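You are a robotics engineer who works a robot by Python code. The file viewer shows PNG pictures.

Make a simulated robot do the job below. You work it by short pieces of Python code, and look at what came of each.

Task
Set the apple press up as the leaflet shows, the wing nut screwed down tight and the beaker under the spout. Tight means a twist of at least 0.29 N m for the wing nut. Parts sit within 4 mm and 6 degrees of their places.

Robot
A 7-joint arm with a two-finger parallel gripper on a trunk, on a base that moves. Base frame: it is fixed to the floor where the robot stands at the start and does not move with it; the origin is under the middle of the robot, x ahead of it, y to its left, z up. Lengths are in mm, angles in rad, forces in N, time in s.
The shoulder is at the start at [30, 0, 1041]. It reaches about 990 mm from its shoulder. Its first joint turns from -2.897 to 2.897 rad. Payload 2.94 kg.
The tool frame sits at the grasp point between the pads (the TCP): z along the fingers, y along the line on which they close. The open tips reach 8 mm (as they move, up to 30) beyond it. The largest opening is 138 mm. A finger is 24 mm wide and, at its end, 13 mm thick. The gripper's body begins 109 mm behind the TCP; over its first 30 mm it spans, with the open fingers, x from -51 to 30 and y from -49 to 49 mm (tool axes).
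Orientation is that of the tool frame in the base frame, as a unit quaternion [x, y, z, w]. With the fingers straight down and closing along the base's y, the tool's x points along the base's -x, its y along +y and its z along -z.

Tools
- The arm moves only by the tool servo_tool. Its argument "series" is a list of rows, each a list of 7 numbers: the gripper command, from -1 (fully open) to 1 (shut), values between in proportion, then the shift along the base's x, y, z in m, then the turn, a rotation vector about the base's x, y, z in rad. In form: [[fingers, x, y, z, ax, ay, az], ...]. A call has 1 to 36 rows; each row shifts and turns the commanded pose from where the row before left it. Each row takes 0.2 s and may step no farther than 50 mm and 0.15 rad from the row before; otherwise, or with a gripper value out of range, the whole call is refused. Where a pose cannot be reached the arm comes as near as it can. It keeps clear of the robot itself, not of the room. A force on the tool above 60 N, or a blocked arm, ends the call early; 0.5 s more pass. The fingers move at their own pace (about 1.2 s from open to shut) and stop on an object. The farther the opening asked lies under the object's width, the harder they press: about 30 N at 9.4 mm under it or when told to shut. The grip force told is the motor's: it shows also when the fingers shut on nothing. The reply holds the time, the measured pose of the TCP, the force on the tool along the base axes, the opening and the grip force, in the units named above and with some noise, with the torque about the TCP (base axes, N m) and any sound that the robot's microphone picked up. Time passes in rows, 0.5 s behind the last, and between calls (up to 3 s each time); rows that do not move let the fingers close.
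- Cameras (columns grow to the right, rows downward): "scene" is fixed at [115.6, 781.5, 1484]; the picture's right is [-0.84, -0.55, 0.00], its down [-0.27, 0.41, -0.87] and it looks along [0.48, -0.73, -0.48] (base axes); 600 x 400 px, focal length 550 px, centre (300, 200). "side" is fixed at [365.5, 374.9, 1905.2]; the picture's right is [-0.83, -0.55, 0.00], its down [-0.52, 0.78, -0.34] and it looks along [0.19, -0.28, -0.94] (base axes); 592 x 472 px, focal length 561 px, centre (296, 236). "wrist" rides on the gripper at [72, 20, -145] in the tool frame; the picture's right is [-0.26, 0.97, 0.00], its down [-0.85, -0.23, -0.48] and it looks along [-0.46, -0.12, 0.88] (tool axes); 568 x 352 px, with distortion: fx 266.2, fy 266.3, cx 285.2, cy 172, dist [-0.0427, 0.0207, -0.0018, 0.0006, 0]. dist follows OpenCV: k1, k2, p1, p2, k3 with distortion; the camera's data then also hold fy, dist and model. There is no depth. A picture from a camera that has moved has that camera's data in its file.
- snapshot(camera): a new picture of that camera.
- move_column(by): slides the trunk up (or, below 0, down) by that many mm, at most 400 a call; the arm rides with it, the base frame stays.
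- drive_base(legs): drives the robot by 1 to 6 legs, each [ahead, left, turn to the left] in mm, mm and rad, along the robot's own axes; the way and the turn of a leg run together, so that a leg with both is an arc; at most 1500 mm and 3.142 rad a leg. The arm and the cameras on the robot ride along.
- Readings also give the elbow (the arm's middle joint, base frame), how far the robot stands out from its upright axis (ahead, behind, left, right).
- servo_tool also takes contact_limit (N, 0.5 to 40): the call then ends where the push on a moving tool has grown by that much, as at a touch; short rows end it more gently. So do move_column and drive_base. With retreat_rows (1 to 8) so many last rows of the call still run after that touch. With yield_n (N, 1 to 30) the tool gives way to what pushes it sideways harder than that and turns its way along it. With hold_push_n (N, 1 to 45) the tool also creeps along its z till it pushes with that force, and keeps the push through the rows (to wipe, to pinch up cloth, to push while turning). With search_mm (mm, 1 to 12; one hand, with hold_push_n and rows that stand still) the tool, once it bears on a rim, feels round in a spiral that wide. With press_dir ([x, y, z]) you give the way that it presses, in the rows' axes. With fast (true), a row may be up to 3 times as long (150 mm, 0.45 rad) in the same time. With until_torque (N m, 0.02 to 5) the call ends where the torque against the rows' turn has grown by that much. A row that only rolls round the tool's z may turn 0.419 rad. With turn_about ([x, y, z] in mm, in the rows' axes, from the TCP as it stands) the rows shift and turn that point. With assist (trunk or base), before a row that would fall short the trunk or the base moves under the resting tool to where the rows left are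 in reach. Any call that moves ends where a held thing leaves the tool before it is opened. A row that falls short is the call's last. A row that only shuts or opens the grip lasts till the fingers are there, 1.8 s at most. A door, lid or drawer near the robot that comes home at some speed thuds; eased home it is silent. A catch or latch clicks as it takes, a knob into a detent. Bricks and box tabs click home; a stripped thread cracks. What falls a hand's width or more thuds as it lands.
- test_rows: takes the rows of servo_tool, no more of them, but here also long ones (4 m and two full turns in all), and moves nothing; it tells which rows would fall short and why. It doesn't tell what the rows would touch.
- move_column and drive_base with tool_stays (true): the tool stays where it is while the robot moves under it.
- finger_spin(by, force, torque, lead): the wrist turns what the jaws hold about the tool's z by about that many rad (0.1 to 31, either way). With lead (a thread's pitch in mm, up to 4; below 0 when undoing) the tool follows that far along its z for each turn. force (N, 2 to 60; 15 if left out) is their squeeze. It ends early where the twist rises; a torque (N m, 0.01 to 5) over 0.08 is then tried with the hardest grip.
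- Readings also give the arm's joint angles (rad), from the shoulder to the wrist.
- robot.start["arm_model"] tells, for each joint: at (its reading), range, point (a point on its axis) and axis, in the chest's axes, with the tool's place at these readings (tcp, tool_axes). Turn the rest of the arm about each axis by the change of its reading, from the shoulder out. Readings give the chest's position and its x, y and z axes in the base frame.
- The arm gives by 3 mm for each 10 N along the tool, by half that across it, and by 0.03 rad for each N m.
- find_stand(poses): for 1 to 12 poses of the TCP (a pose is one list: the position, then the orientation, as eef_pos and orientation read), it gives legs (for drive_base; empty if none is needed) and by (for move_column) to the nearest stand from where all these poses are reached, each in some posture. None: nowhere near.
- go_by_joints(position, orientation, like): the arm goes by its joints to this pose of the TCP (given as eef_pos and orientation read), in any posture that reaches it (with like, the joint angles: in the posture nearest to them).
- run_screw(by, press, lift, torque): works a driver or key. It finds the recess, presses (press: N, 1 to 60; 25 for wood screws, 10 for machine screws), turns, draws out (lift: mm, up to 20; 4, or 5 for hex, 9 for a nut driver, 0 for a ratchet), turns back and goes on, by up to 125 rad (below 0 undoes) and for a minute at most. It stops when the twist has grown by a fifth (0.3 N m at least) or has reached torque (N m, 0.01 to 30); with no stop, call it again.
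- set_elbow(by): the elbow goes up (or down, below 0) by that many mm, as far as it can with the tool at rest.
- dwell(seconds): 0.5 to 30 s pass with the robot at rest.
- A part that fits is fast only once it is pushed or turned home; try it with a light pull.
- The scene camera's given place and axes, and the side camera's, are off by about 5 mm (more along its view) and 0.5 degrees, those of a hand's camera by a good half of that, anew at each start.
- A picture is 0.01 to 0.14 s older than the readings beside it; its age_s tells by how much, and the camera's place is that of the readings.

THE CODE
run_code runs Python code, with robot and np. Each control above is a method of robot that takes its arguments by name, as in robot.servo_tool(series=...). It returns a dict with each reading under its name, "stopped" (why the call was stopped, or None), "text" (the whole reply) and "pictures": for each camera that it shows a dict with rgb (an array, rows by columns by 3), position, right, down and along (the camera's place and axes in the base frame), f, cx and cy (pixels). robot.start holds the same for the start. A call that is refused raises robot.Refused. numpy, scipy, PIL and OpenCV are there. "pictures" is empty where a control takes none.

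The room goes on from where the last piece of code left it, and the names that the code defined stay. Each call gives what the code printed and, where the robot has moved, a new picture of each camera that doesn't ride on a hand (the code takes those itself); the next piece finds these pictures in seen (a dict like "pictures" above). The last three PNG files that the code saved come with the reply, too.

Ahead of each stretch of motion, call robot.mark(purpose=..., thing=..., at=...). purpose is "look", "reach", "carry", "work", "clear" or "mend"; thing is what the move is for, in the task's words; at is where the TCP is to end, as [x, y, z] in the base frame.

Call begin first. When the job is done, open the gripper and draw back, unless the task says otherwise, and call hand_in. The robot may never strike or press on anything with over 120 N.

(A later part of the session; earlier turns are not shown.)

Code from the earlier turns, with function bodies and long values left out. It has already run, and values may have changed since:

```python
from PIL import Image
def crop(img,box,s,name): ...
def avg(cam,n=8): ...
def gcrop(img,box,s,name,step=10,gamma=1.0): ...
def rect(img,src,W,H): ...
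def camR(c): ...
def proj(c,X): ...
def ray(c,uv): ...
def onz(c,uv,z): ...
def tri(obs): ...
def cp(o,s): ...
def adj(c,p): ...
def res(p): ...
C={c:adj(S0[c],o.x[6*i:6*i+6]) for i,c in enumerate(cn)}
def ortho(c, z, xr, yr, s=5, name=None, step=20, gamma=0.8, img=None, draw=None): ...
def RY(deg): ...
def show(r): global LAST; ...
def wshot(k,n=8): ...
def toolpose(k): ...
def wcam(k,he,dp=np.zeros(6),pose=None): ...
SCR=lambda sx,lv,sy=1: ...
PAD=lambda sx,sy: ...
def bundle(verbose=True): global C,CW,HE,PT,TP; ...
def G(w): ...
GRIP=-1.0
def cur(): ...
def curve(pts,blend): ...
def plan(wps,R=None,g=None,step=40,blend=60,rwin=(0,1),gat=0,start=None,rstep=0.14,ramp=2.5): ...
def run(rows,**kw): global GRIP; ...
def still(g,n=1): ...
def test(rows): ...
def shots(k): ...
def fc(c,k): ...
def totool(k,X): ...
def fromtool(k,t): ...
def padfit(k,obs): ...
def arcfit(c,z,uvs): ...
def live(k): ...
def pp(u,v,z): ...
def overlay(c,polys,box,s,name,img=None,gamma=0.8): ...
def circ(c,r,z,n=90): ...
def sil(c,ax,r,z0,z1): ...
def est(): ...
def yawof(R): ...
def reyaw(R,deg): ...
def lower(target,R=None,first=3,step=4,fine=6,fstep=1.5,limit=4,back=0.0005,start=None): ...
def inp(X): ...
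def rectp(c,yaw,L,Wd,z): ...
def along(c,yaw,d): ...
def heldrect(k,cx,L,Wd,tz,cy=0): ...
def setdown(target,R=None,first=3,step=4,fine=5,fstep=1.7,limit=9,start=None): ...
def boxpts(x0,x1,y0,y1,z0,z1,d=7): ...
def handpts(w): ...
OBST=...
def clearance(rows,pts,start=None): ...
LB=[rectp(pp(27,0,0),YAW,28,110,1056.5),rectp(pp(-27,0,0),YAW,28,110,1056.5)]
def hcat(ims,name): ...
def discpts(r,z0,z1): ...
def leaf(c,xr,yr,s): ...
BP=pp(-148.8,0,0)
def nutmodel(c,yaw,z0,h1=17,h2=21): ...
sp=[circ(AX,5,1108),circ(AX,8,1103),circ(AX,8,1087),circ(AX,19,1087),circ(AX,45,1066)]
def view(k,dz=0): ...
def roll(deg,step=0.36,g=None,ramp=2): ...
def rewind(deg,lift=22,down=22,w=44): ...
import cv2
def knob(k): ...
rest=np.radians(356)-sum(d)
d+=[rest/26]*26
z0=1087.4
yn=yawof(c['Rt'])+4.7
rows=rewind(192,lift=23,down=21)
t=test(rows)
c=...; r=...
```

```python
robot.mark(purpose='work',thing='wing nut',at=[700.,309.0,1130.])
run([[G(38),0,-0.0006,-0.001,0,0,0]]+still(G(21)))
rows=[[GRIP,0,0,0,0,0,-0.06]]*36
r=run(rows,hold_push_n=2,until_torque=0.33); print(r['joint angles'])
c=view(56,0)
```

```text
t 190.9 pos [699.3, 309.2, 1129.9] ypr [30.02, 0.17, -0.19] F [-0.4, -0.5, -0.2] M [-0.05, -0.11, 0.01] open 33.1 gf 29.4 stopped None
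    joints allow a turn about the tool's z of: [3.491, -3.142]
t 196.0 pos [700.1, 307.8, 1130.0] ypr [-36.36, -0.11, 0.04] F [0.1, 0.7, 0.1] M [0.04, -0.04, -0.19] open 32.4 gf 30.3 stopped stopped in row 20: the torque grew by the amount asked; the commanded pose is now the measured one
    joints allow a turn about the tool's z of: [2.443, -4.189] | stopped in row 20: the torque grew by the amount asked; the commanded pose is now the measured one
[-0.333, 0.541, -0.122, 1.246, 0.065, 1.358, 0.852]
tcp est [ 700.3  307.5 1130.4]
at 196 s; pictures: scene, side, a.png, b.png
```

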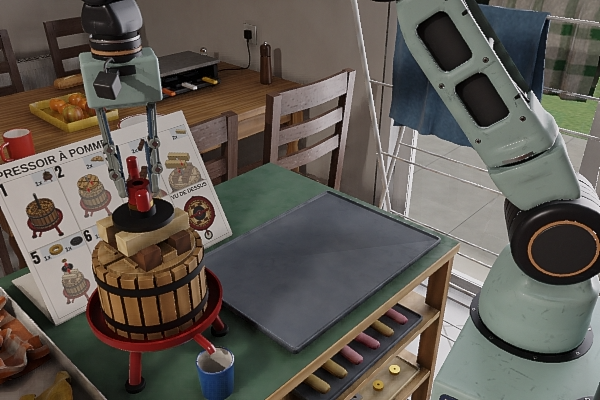

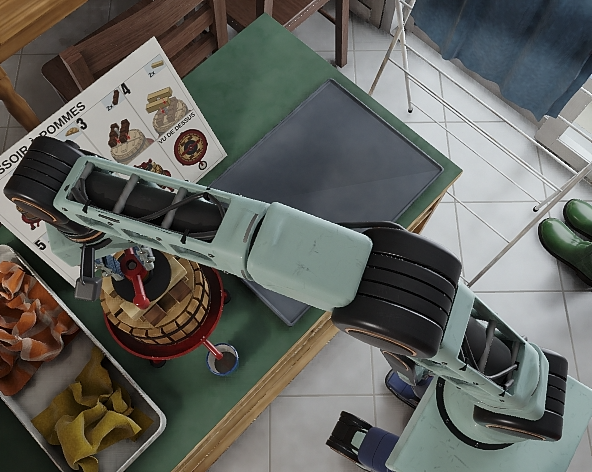

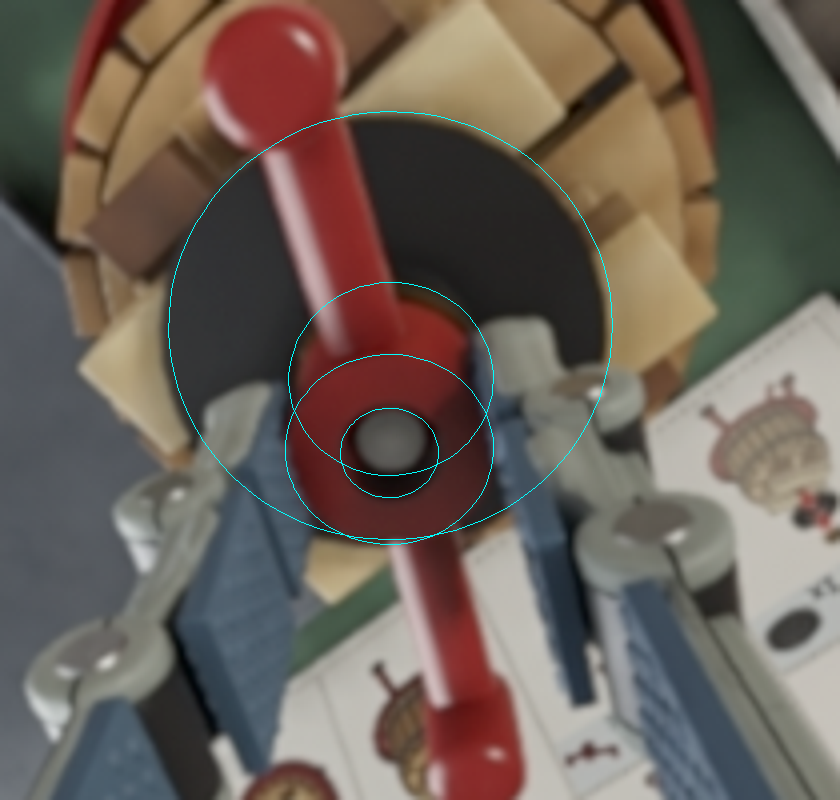

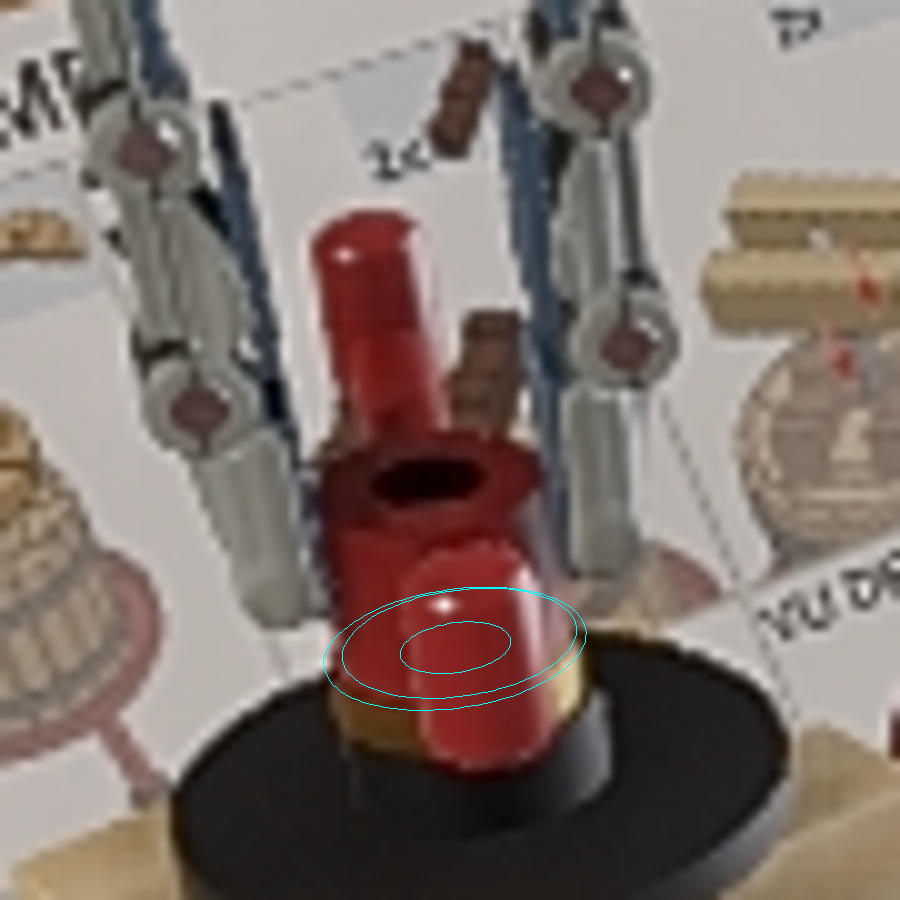

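```python
r=run([[GRIP,0,0,0,0,0,-0.02]]*4+still(GRIP,2)); print(r['text'])
shots(57); c=live(57)
for k in (56,57):
    C[k]['rgb0']=C[k]['rgb']
def knobc(k):
    im=C[k]['rgb'].astype(float); m=((im[...,0]>1.8*im[...,1])&(im[...,0]>1.8*im[...,2])&(im[...,0]>70)&(abs(im[...,1]-im[...,2])<12)).astype(np.uint8)
    m=cv2.morphologyEx(m,cv2.MORPH_CLOSE,np.ones((7,7),np.uint8)); m[75:]=0; m[:,:200]=0; m[:,340:]=0; m[:35]=0
    y,x=np.nonzero(m); return x.mean(),y.mean()
print(knobc(55),knobc(56),knobc(57))
```

```text
t 197.3 pos [700.0, 307.9, 1129.9] ypr [-39.62, -0.11, 0.04] F [-0.5, -0.8, 0.1] M [0.02, -0.03, 0.44] open 32.4 gf 30.1 stopped None
    mean force: [0.1, -0.26, 0.04] | joints allow a turn about the tool's z of: [2.269, -4.363]
time: 197.3
eef_pos: [700.0, 307.9, 1129.9]
orientation: [0.339, 0.941, 0.0, 0.001]
force: [-0.5, -0.8, 0.1]
mean force: [0.1, -0.26, 0.04]
moment: [0.02, -0.03, 0.44]
opening: 32.4
gripper_force: 30.1
joint angles: [-0.34, 0.541, -0.134, 1.244, 0.07, 1.36, 0.906]
elbow: [358.5, 233.1, 1442.6]
joints allow a turn about the tool's z of: [2.269, -4.363]
trunk travel left (down, up): [-371.0, 83.0]
robot x, y, heading: [121.6, 164.4, 0.004]
stands out: [629.0, 283.0, 283.0, 283.0]
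chest position: [124.9, 165.1, 1151.7]
chest axes: [[1.0, 0.0026, 0.0], [-0.0026, 1.0, 0.0], [0.0, 0.0, 1.0]]
tcp est [ 700.1  308.3 1130. ]
(np.float64(266.17857142857144), np.float64(56.692669172932334)) (np.float64(252.76151012891344), np.float64(57.58563535911602)) (np.float64(251.34345351043643), np.float64(57.791271347248575))
at 197 s; pictures: scene, side
```

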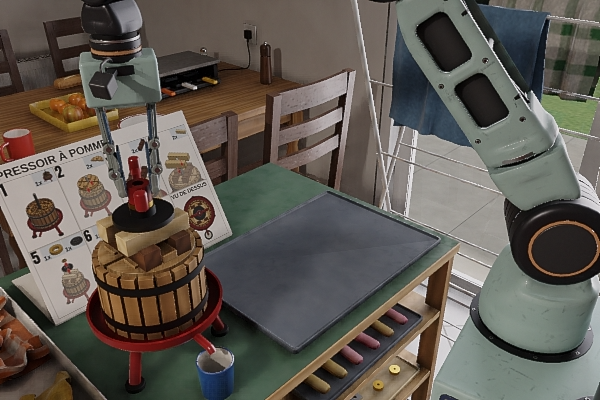

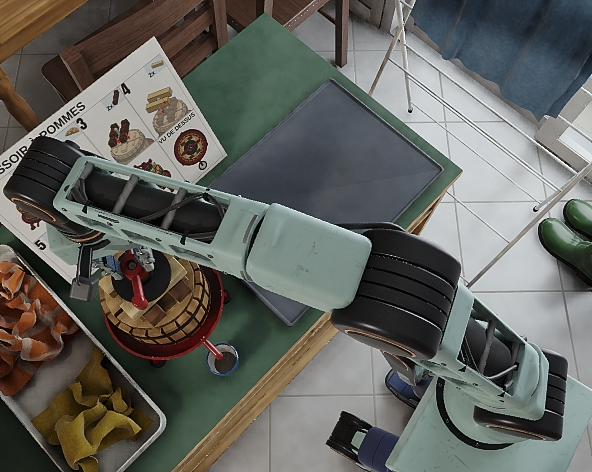

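```python
p0,Ra=c['tcp'],c['Rt']
goal=np.array([590,200,1240.])
robot.mark(purpose='clear',thing='wing nut',at=list(map(float,goal)))
g=G(50)
rows=still(g)+plan([p0+[0,0,75],goal],g=g,step=28,blend=35,start=(p0,Ra))
P=p0+np.cumsum(np.array(rows)[:,1:4],0)*1000; print(P.round(0))
OBST['wing']=(np.array([700,309.]),70,1133)
t=test(rows)
```

```text
[[ 700.  308. 1130.]
 [ 700.  308. 1137.]
 [ 700.  308. 1154.]
 [ 700.  308. 1179.]
 [ 692.  300. 1201.]
 [ 676.  285. 1213.]
 [ 659.  268. 1218.]
 [ 642.  251. 1224.]
 [ 624.  234. 1229.]
 [ 607.  216. 1235.]
 [ 595.  205. 1238.]
 [ 590.  200. 1240.]]
12 rows: every row is in reach
at 197 s; pictures: scene, side
```

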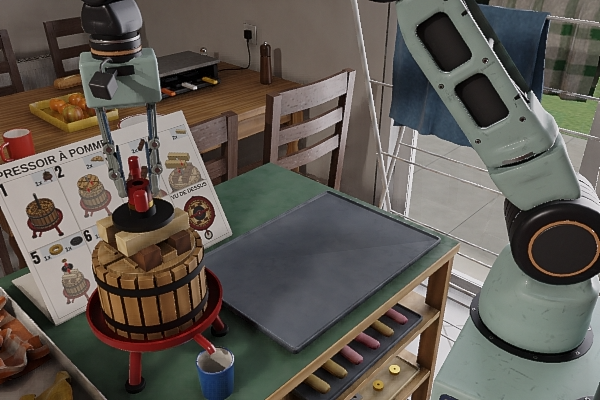

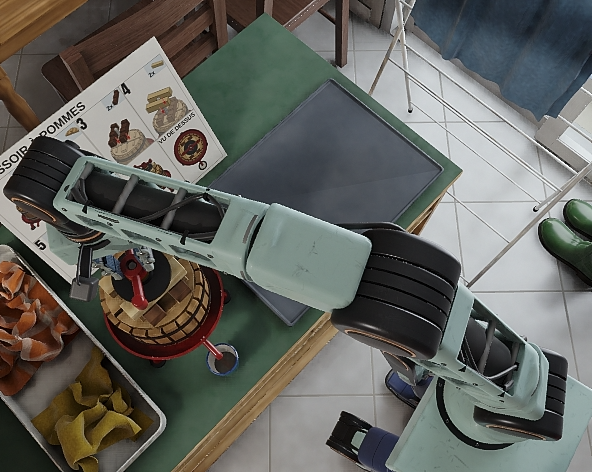

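```python
goal=np.array([590,130,1230.])
robot.mark(purpose='clear',thing='wing nut',at=list(map(float,goal)))
rows=still(g)+plan([p0+[0,0,78],goal],g=g,step=30,blend=35,start=(p0,Ra))
for x in rows[6:]: x[0]=-1.0
P=p0+np.cumsum(np.array(rows)[:,1:4],0)*1000; print(P[:7].round(0))
if 'every row' in test(rows):
    r=run(rows)
    shots(58); c=live(58)
    cs=fc('scene',58); cd=fc('side',58)
    print(type(LB),len(LB),BP)
    gcrop(cs['rgb'],(0,100,260,400),4,'a.png',step=0,gamma=0.8)
    overlay(cd,list(LB)+sp[3:],(70,215,250,385),6,'b.png')
    overlay(cs,list(LB)+sp[3:],(80,140,220,290),7,'c.png')
```

```text
[[ 700.  308. 1130.]
 [ 700.  308. 1138.]
 [ 700.  308. 1157.]
 [ 700.  307. 1185.]
 [ 691.  294. 1207.]
 [ 677.  271. 1213.]
 [ 662.  247. 1216.]]
13 rows: every row is in reach
t 200.9 pos [589.8, 129.5, 1228.9] ypr [-40.71, -0.14, 0.29] F [0.0, -0.7, 0.6] M [-0.02, -0.01, -0.02] open 138.1 gf 0.1 stopped None
    joints allow a turn about the tool's z of: [2.443, -3.665]
tcp est [ 589.6  129.9 1228.8]
<class 'list'> 2 [553.2 335.4   0. ]
at 201 s; pictures: scene, side, a.png, b.png, c.png
```

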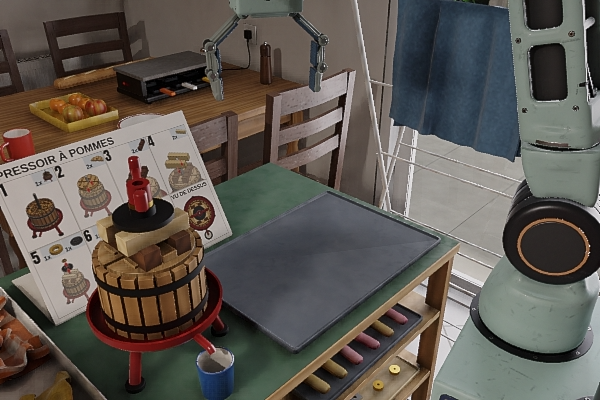

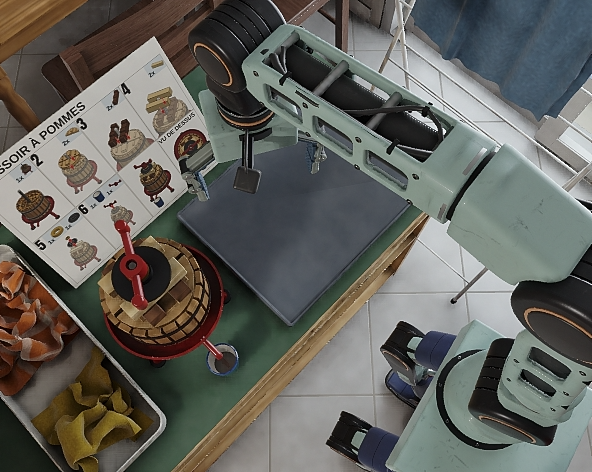

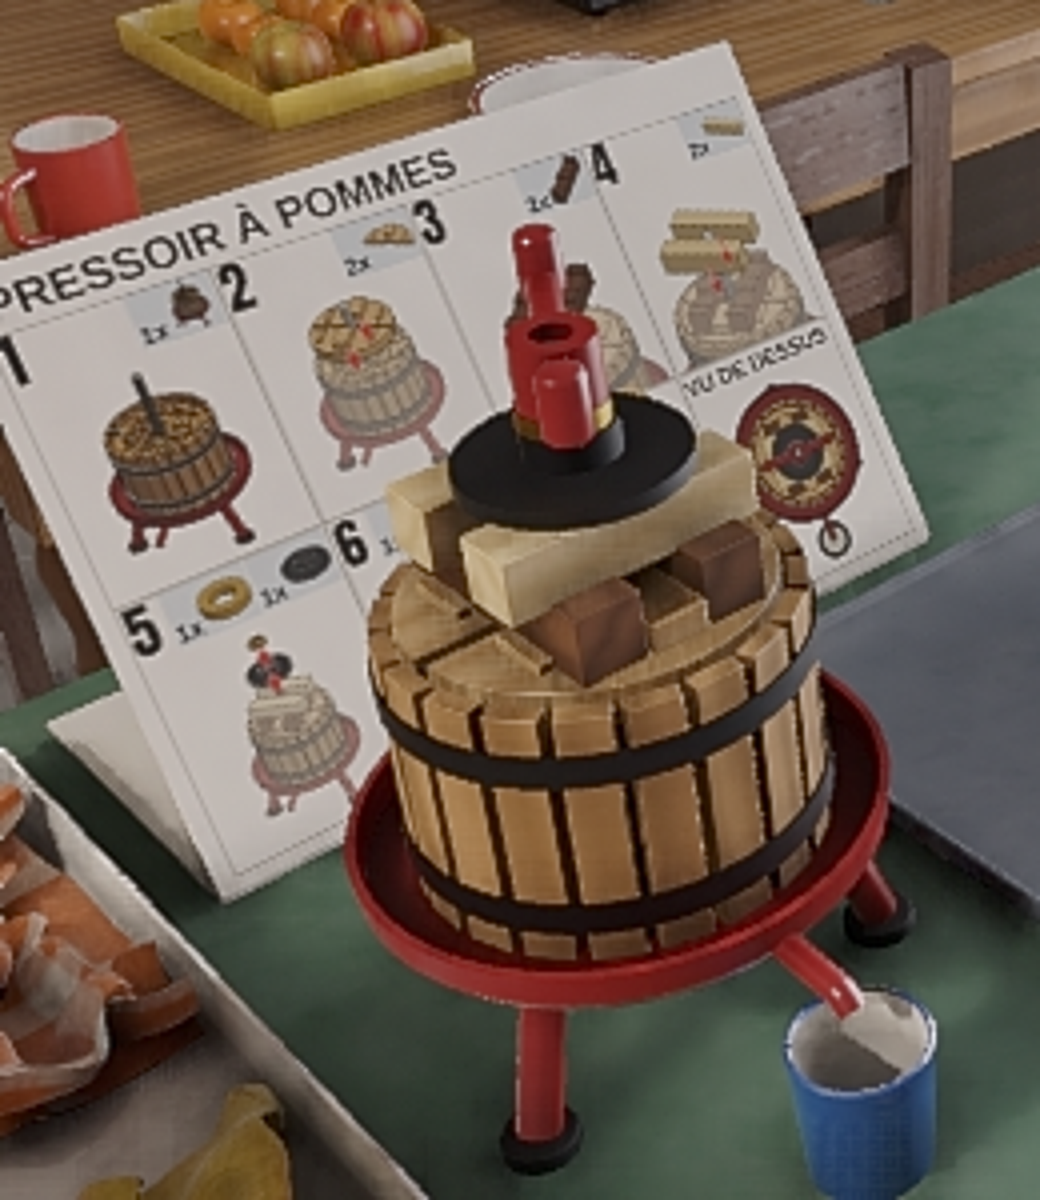

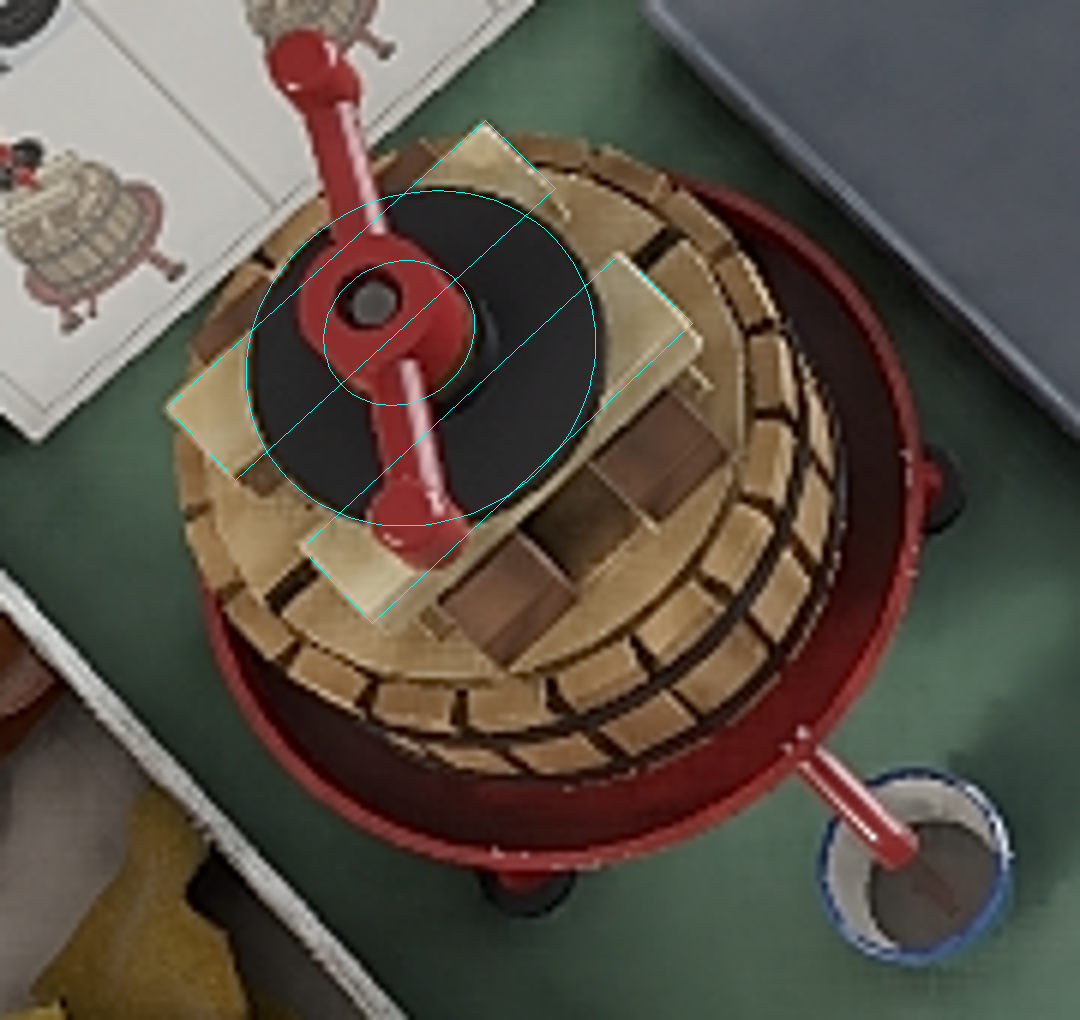

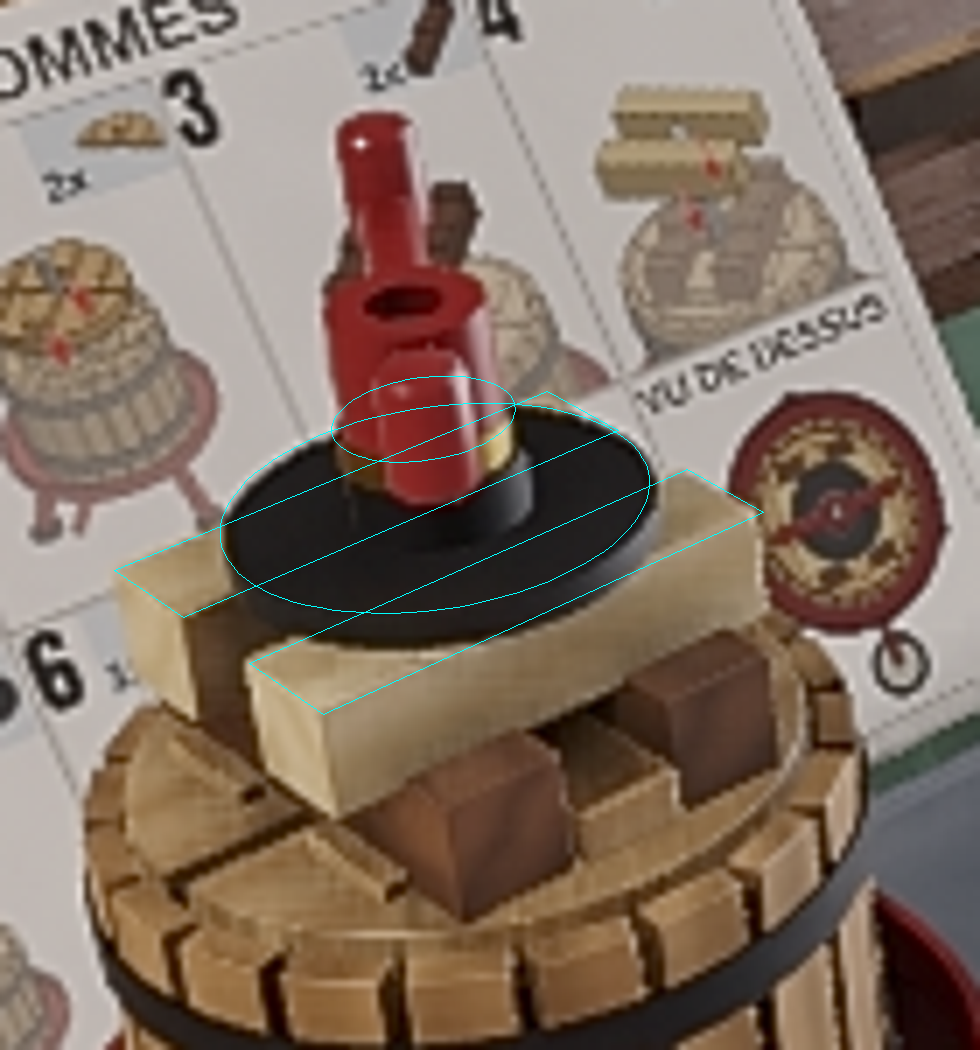

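```python
def redc(k,cam,box):
    im=fc(cam,k)['rgb'].astype(float)[box[1]:box[3],box[0]:box[2]]
    w=np.clip((im[...,0]-0.5*(im[...,1]+im[...,2])-35)/30,0,1)*(abs(im[...,1]-im[...,2])<14)
    y,x=np.mgrid[box[1]:box[3],box[0]:box[2]]; return round((w*x).sum()/w.sum(),2),round((w*y).sum()/w.sum(),2),round(w.sum(),1)
for k in (56,57,58): print(k,redc(k,'scene',(124,153,144,170)),redc(k,'scene',(128,205,154,214)))
ims=[gcrop(fc('scene',k)['rgb'],(115,150,165,220),7,'x.png',step=10,gamma=0.7) for k in (56,57,58)]
o=Image.new('RGB',(1050,490))
for i,im in enumerate(ims): o.paste(im,(i*350,0))
o.save('a.png')
o=Image.new('RGB',(1200,872))
for i,cam in enumerate(('scene','side')):
    o.paste(Image.fromarray(robot.start['pictures'][cam]['rgb']),(0,i*400)); o.paste(Image.fromarray(fc(cam,58)['rgb']),(600,i*400))
o.save('b.png')
```

```text
56 (np.float64(131.21), np.float64(163.0), np.float64(107.1)) (np.float64(142.62), np.float64(207.38), np.float64(76.4))
57 (np.float64(132.96), np.float64(162.95), np.float64(106.0)) (np.float64(141.0), np.float64(207.55), np.float64(81.6))
58 (np.float64(133.11), np.float64(162.98), np.float64(117.4)) (np.float64(140.88), np.float64(207.59), np.float64(81.3))
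at 201 s; pictures: x.png, a.png, b.png
```

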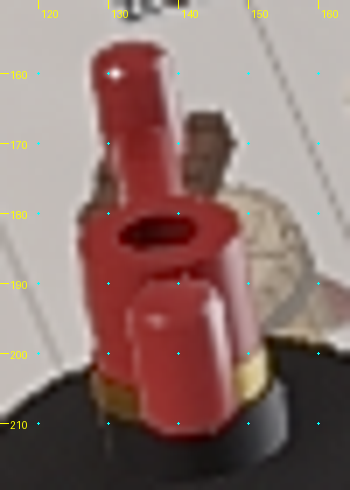

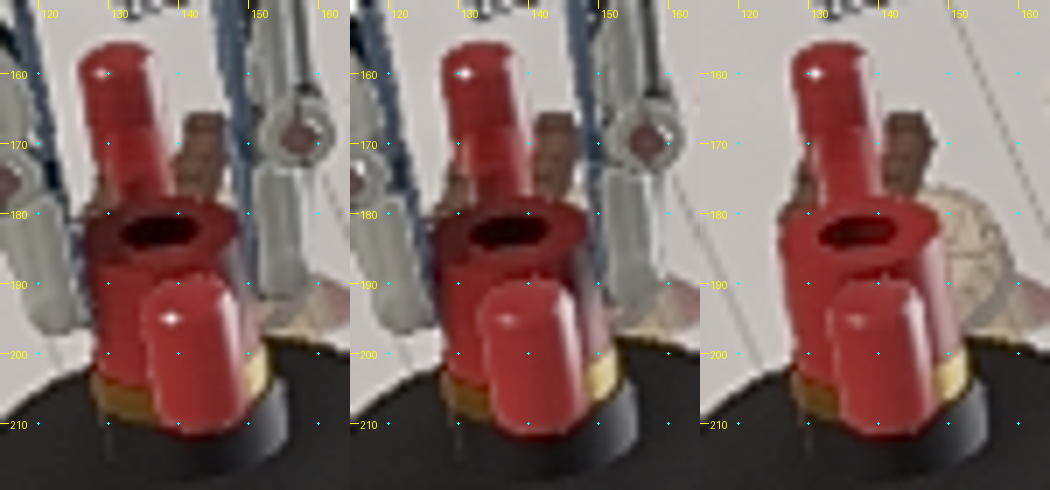

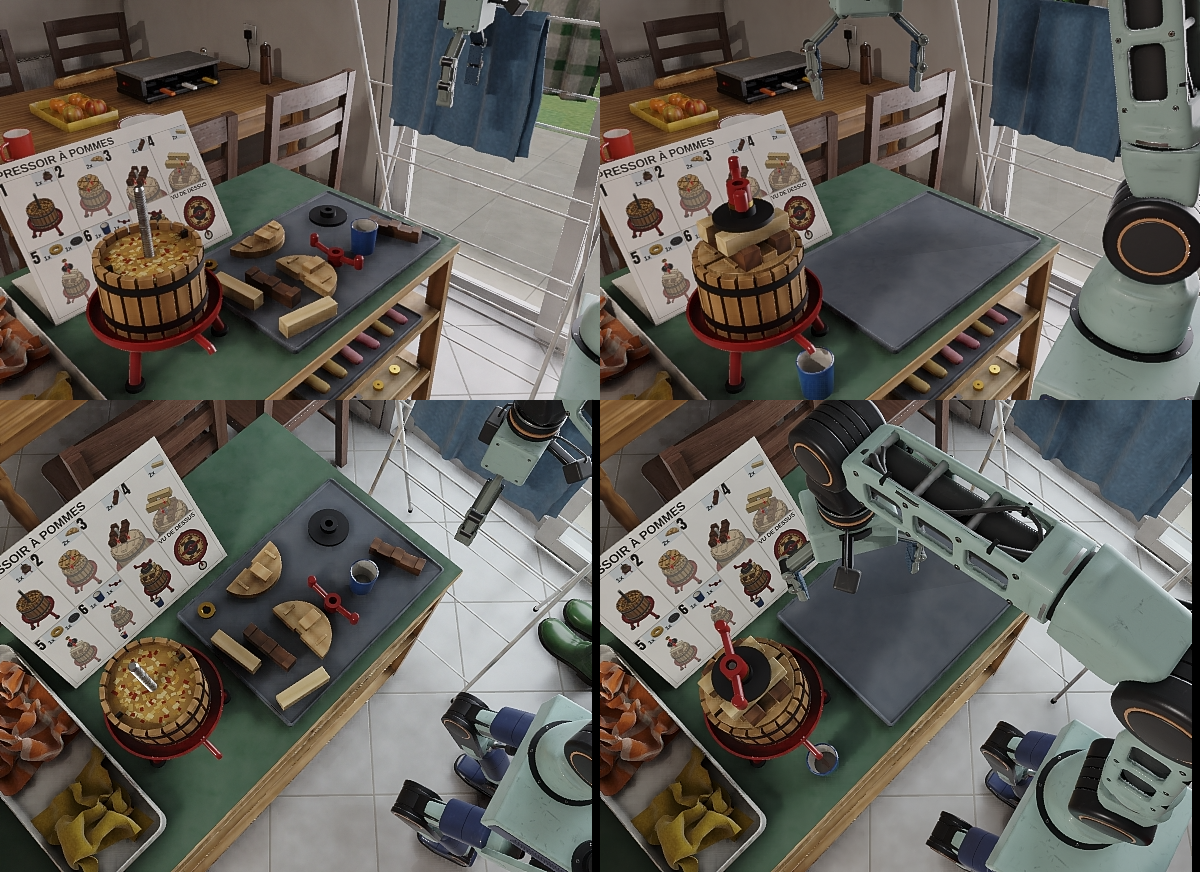

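Request:
hand_in()

```text
Handed in.
```

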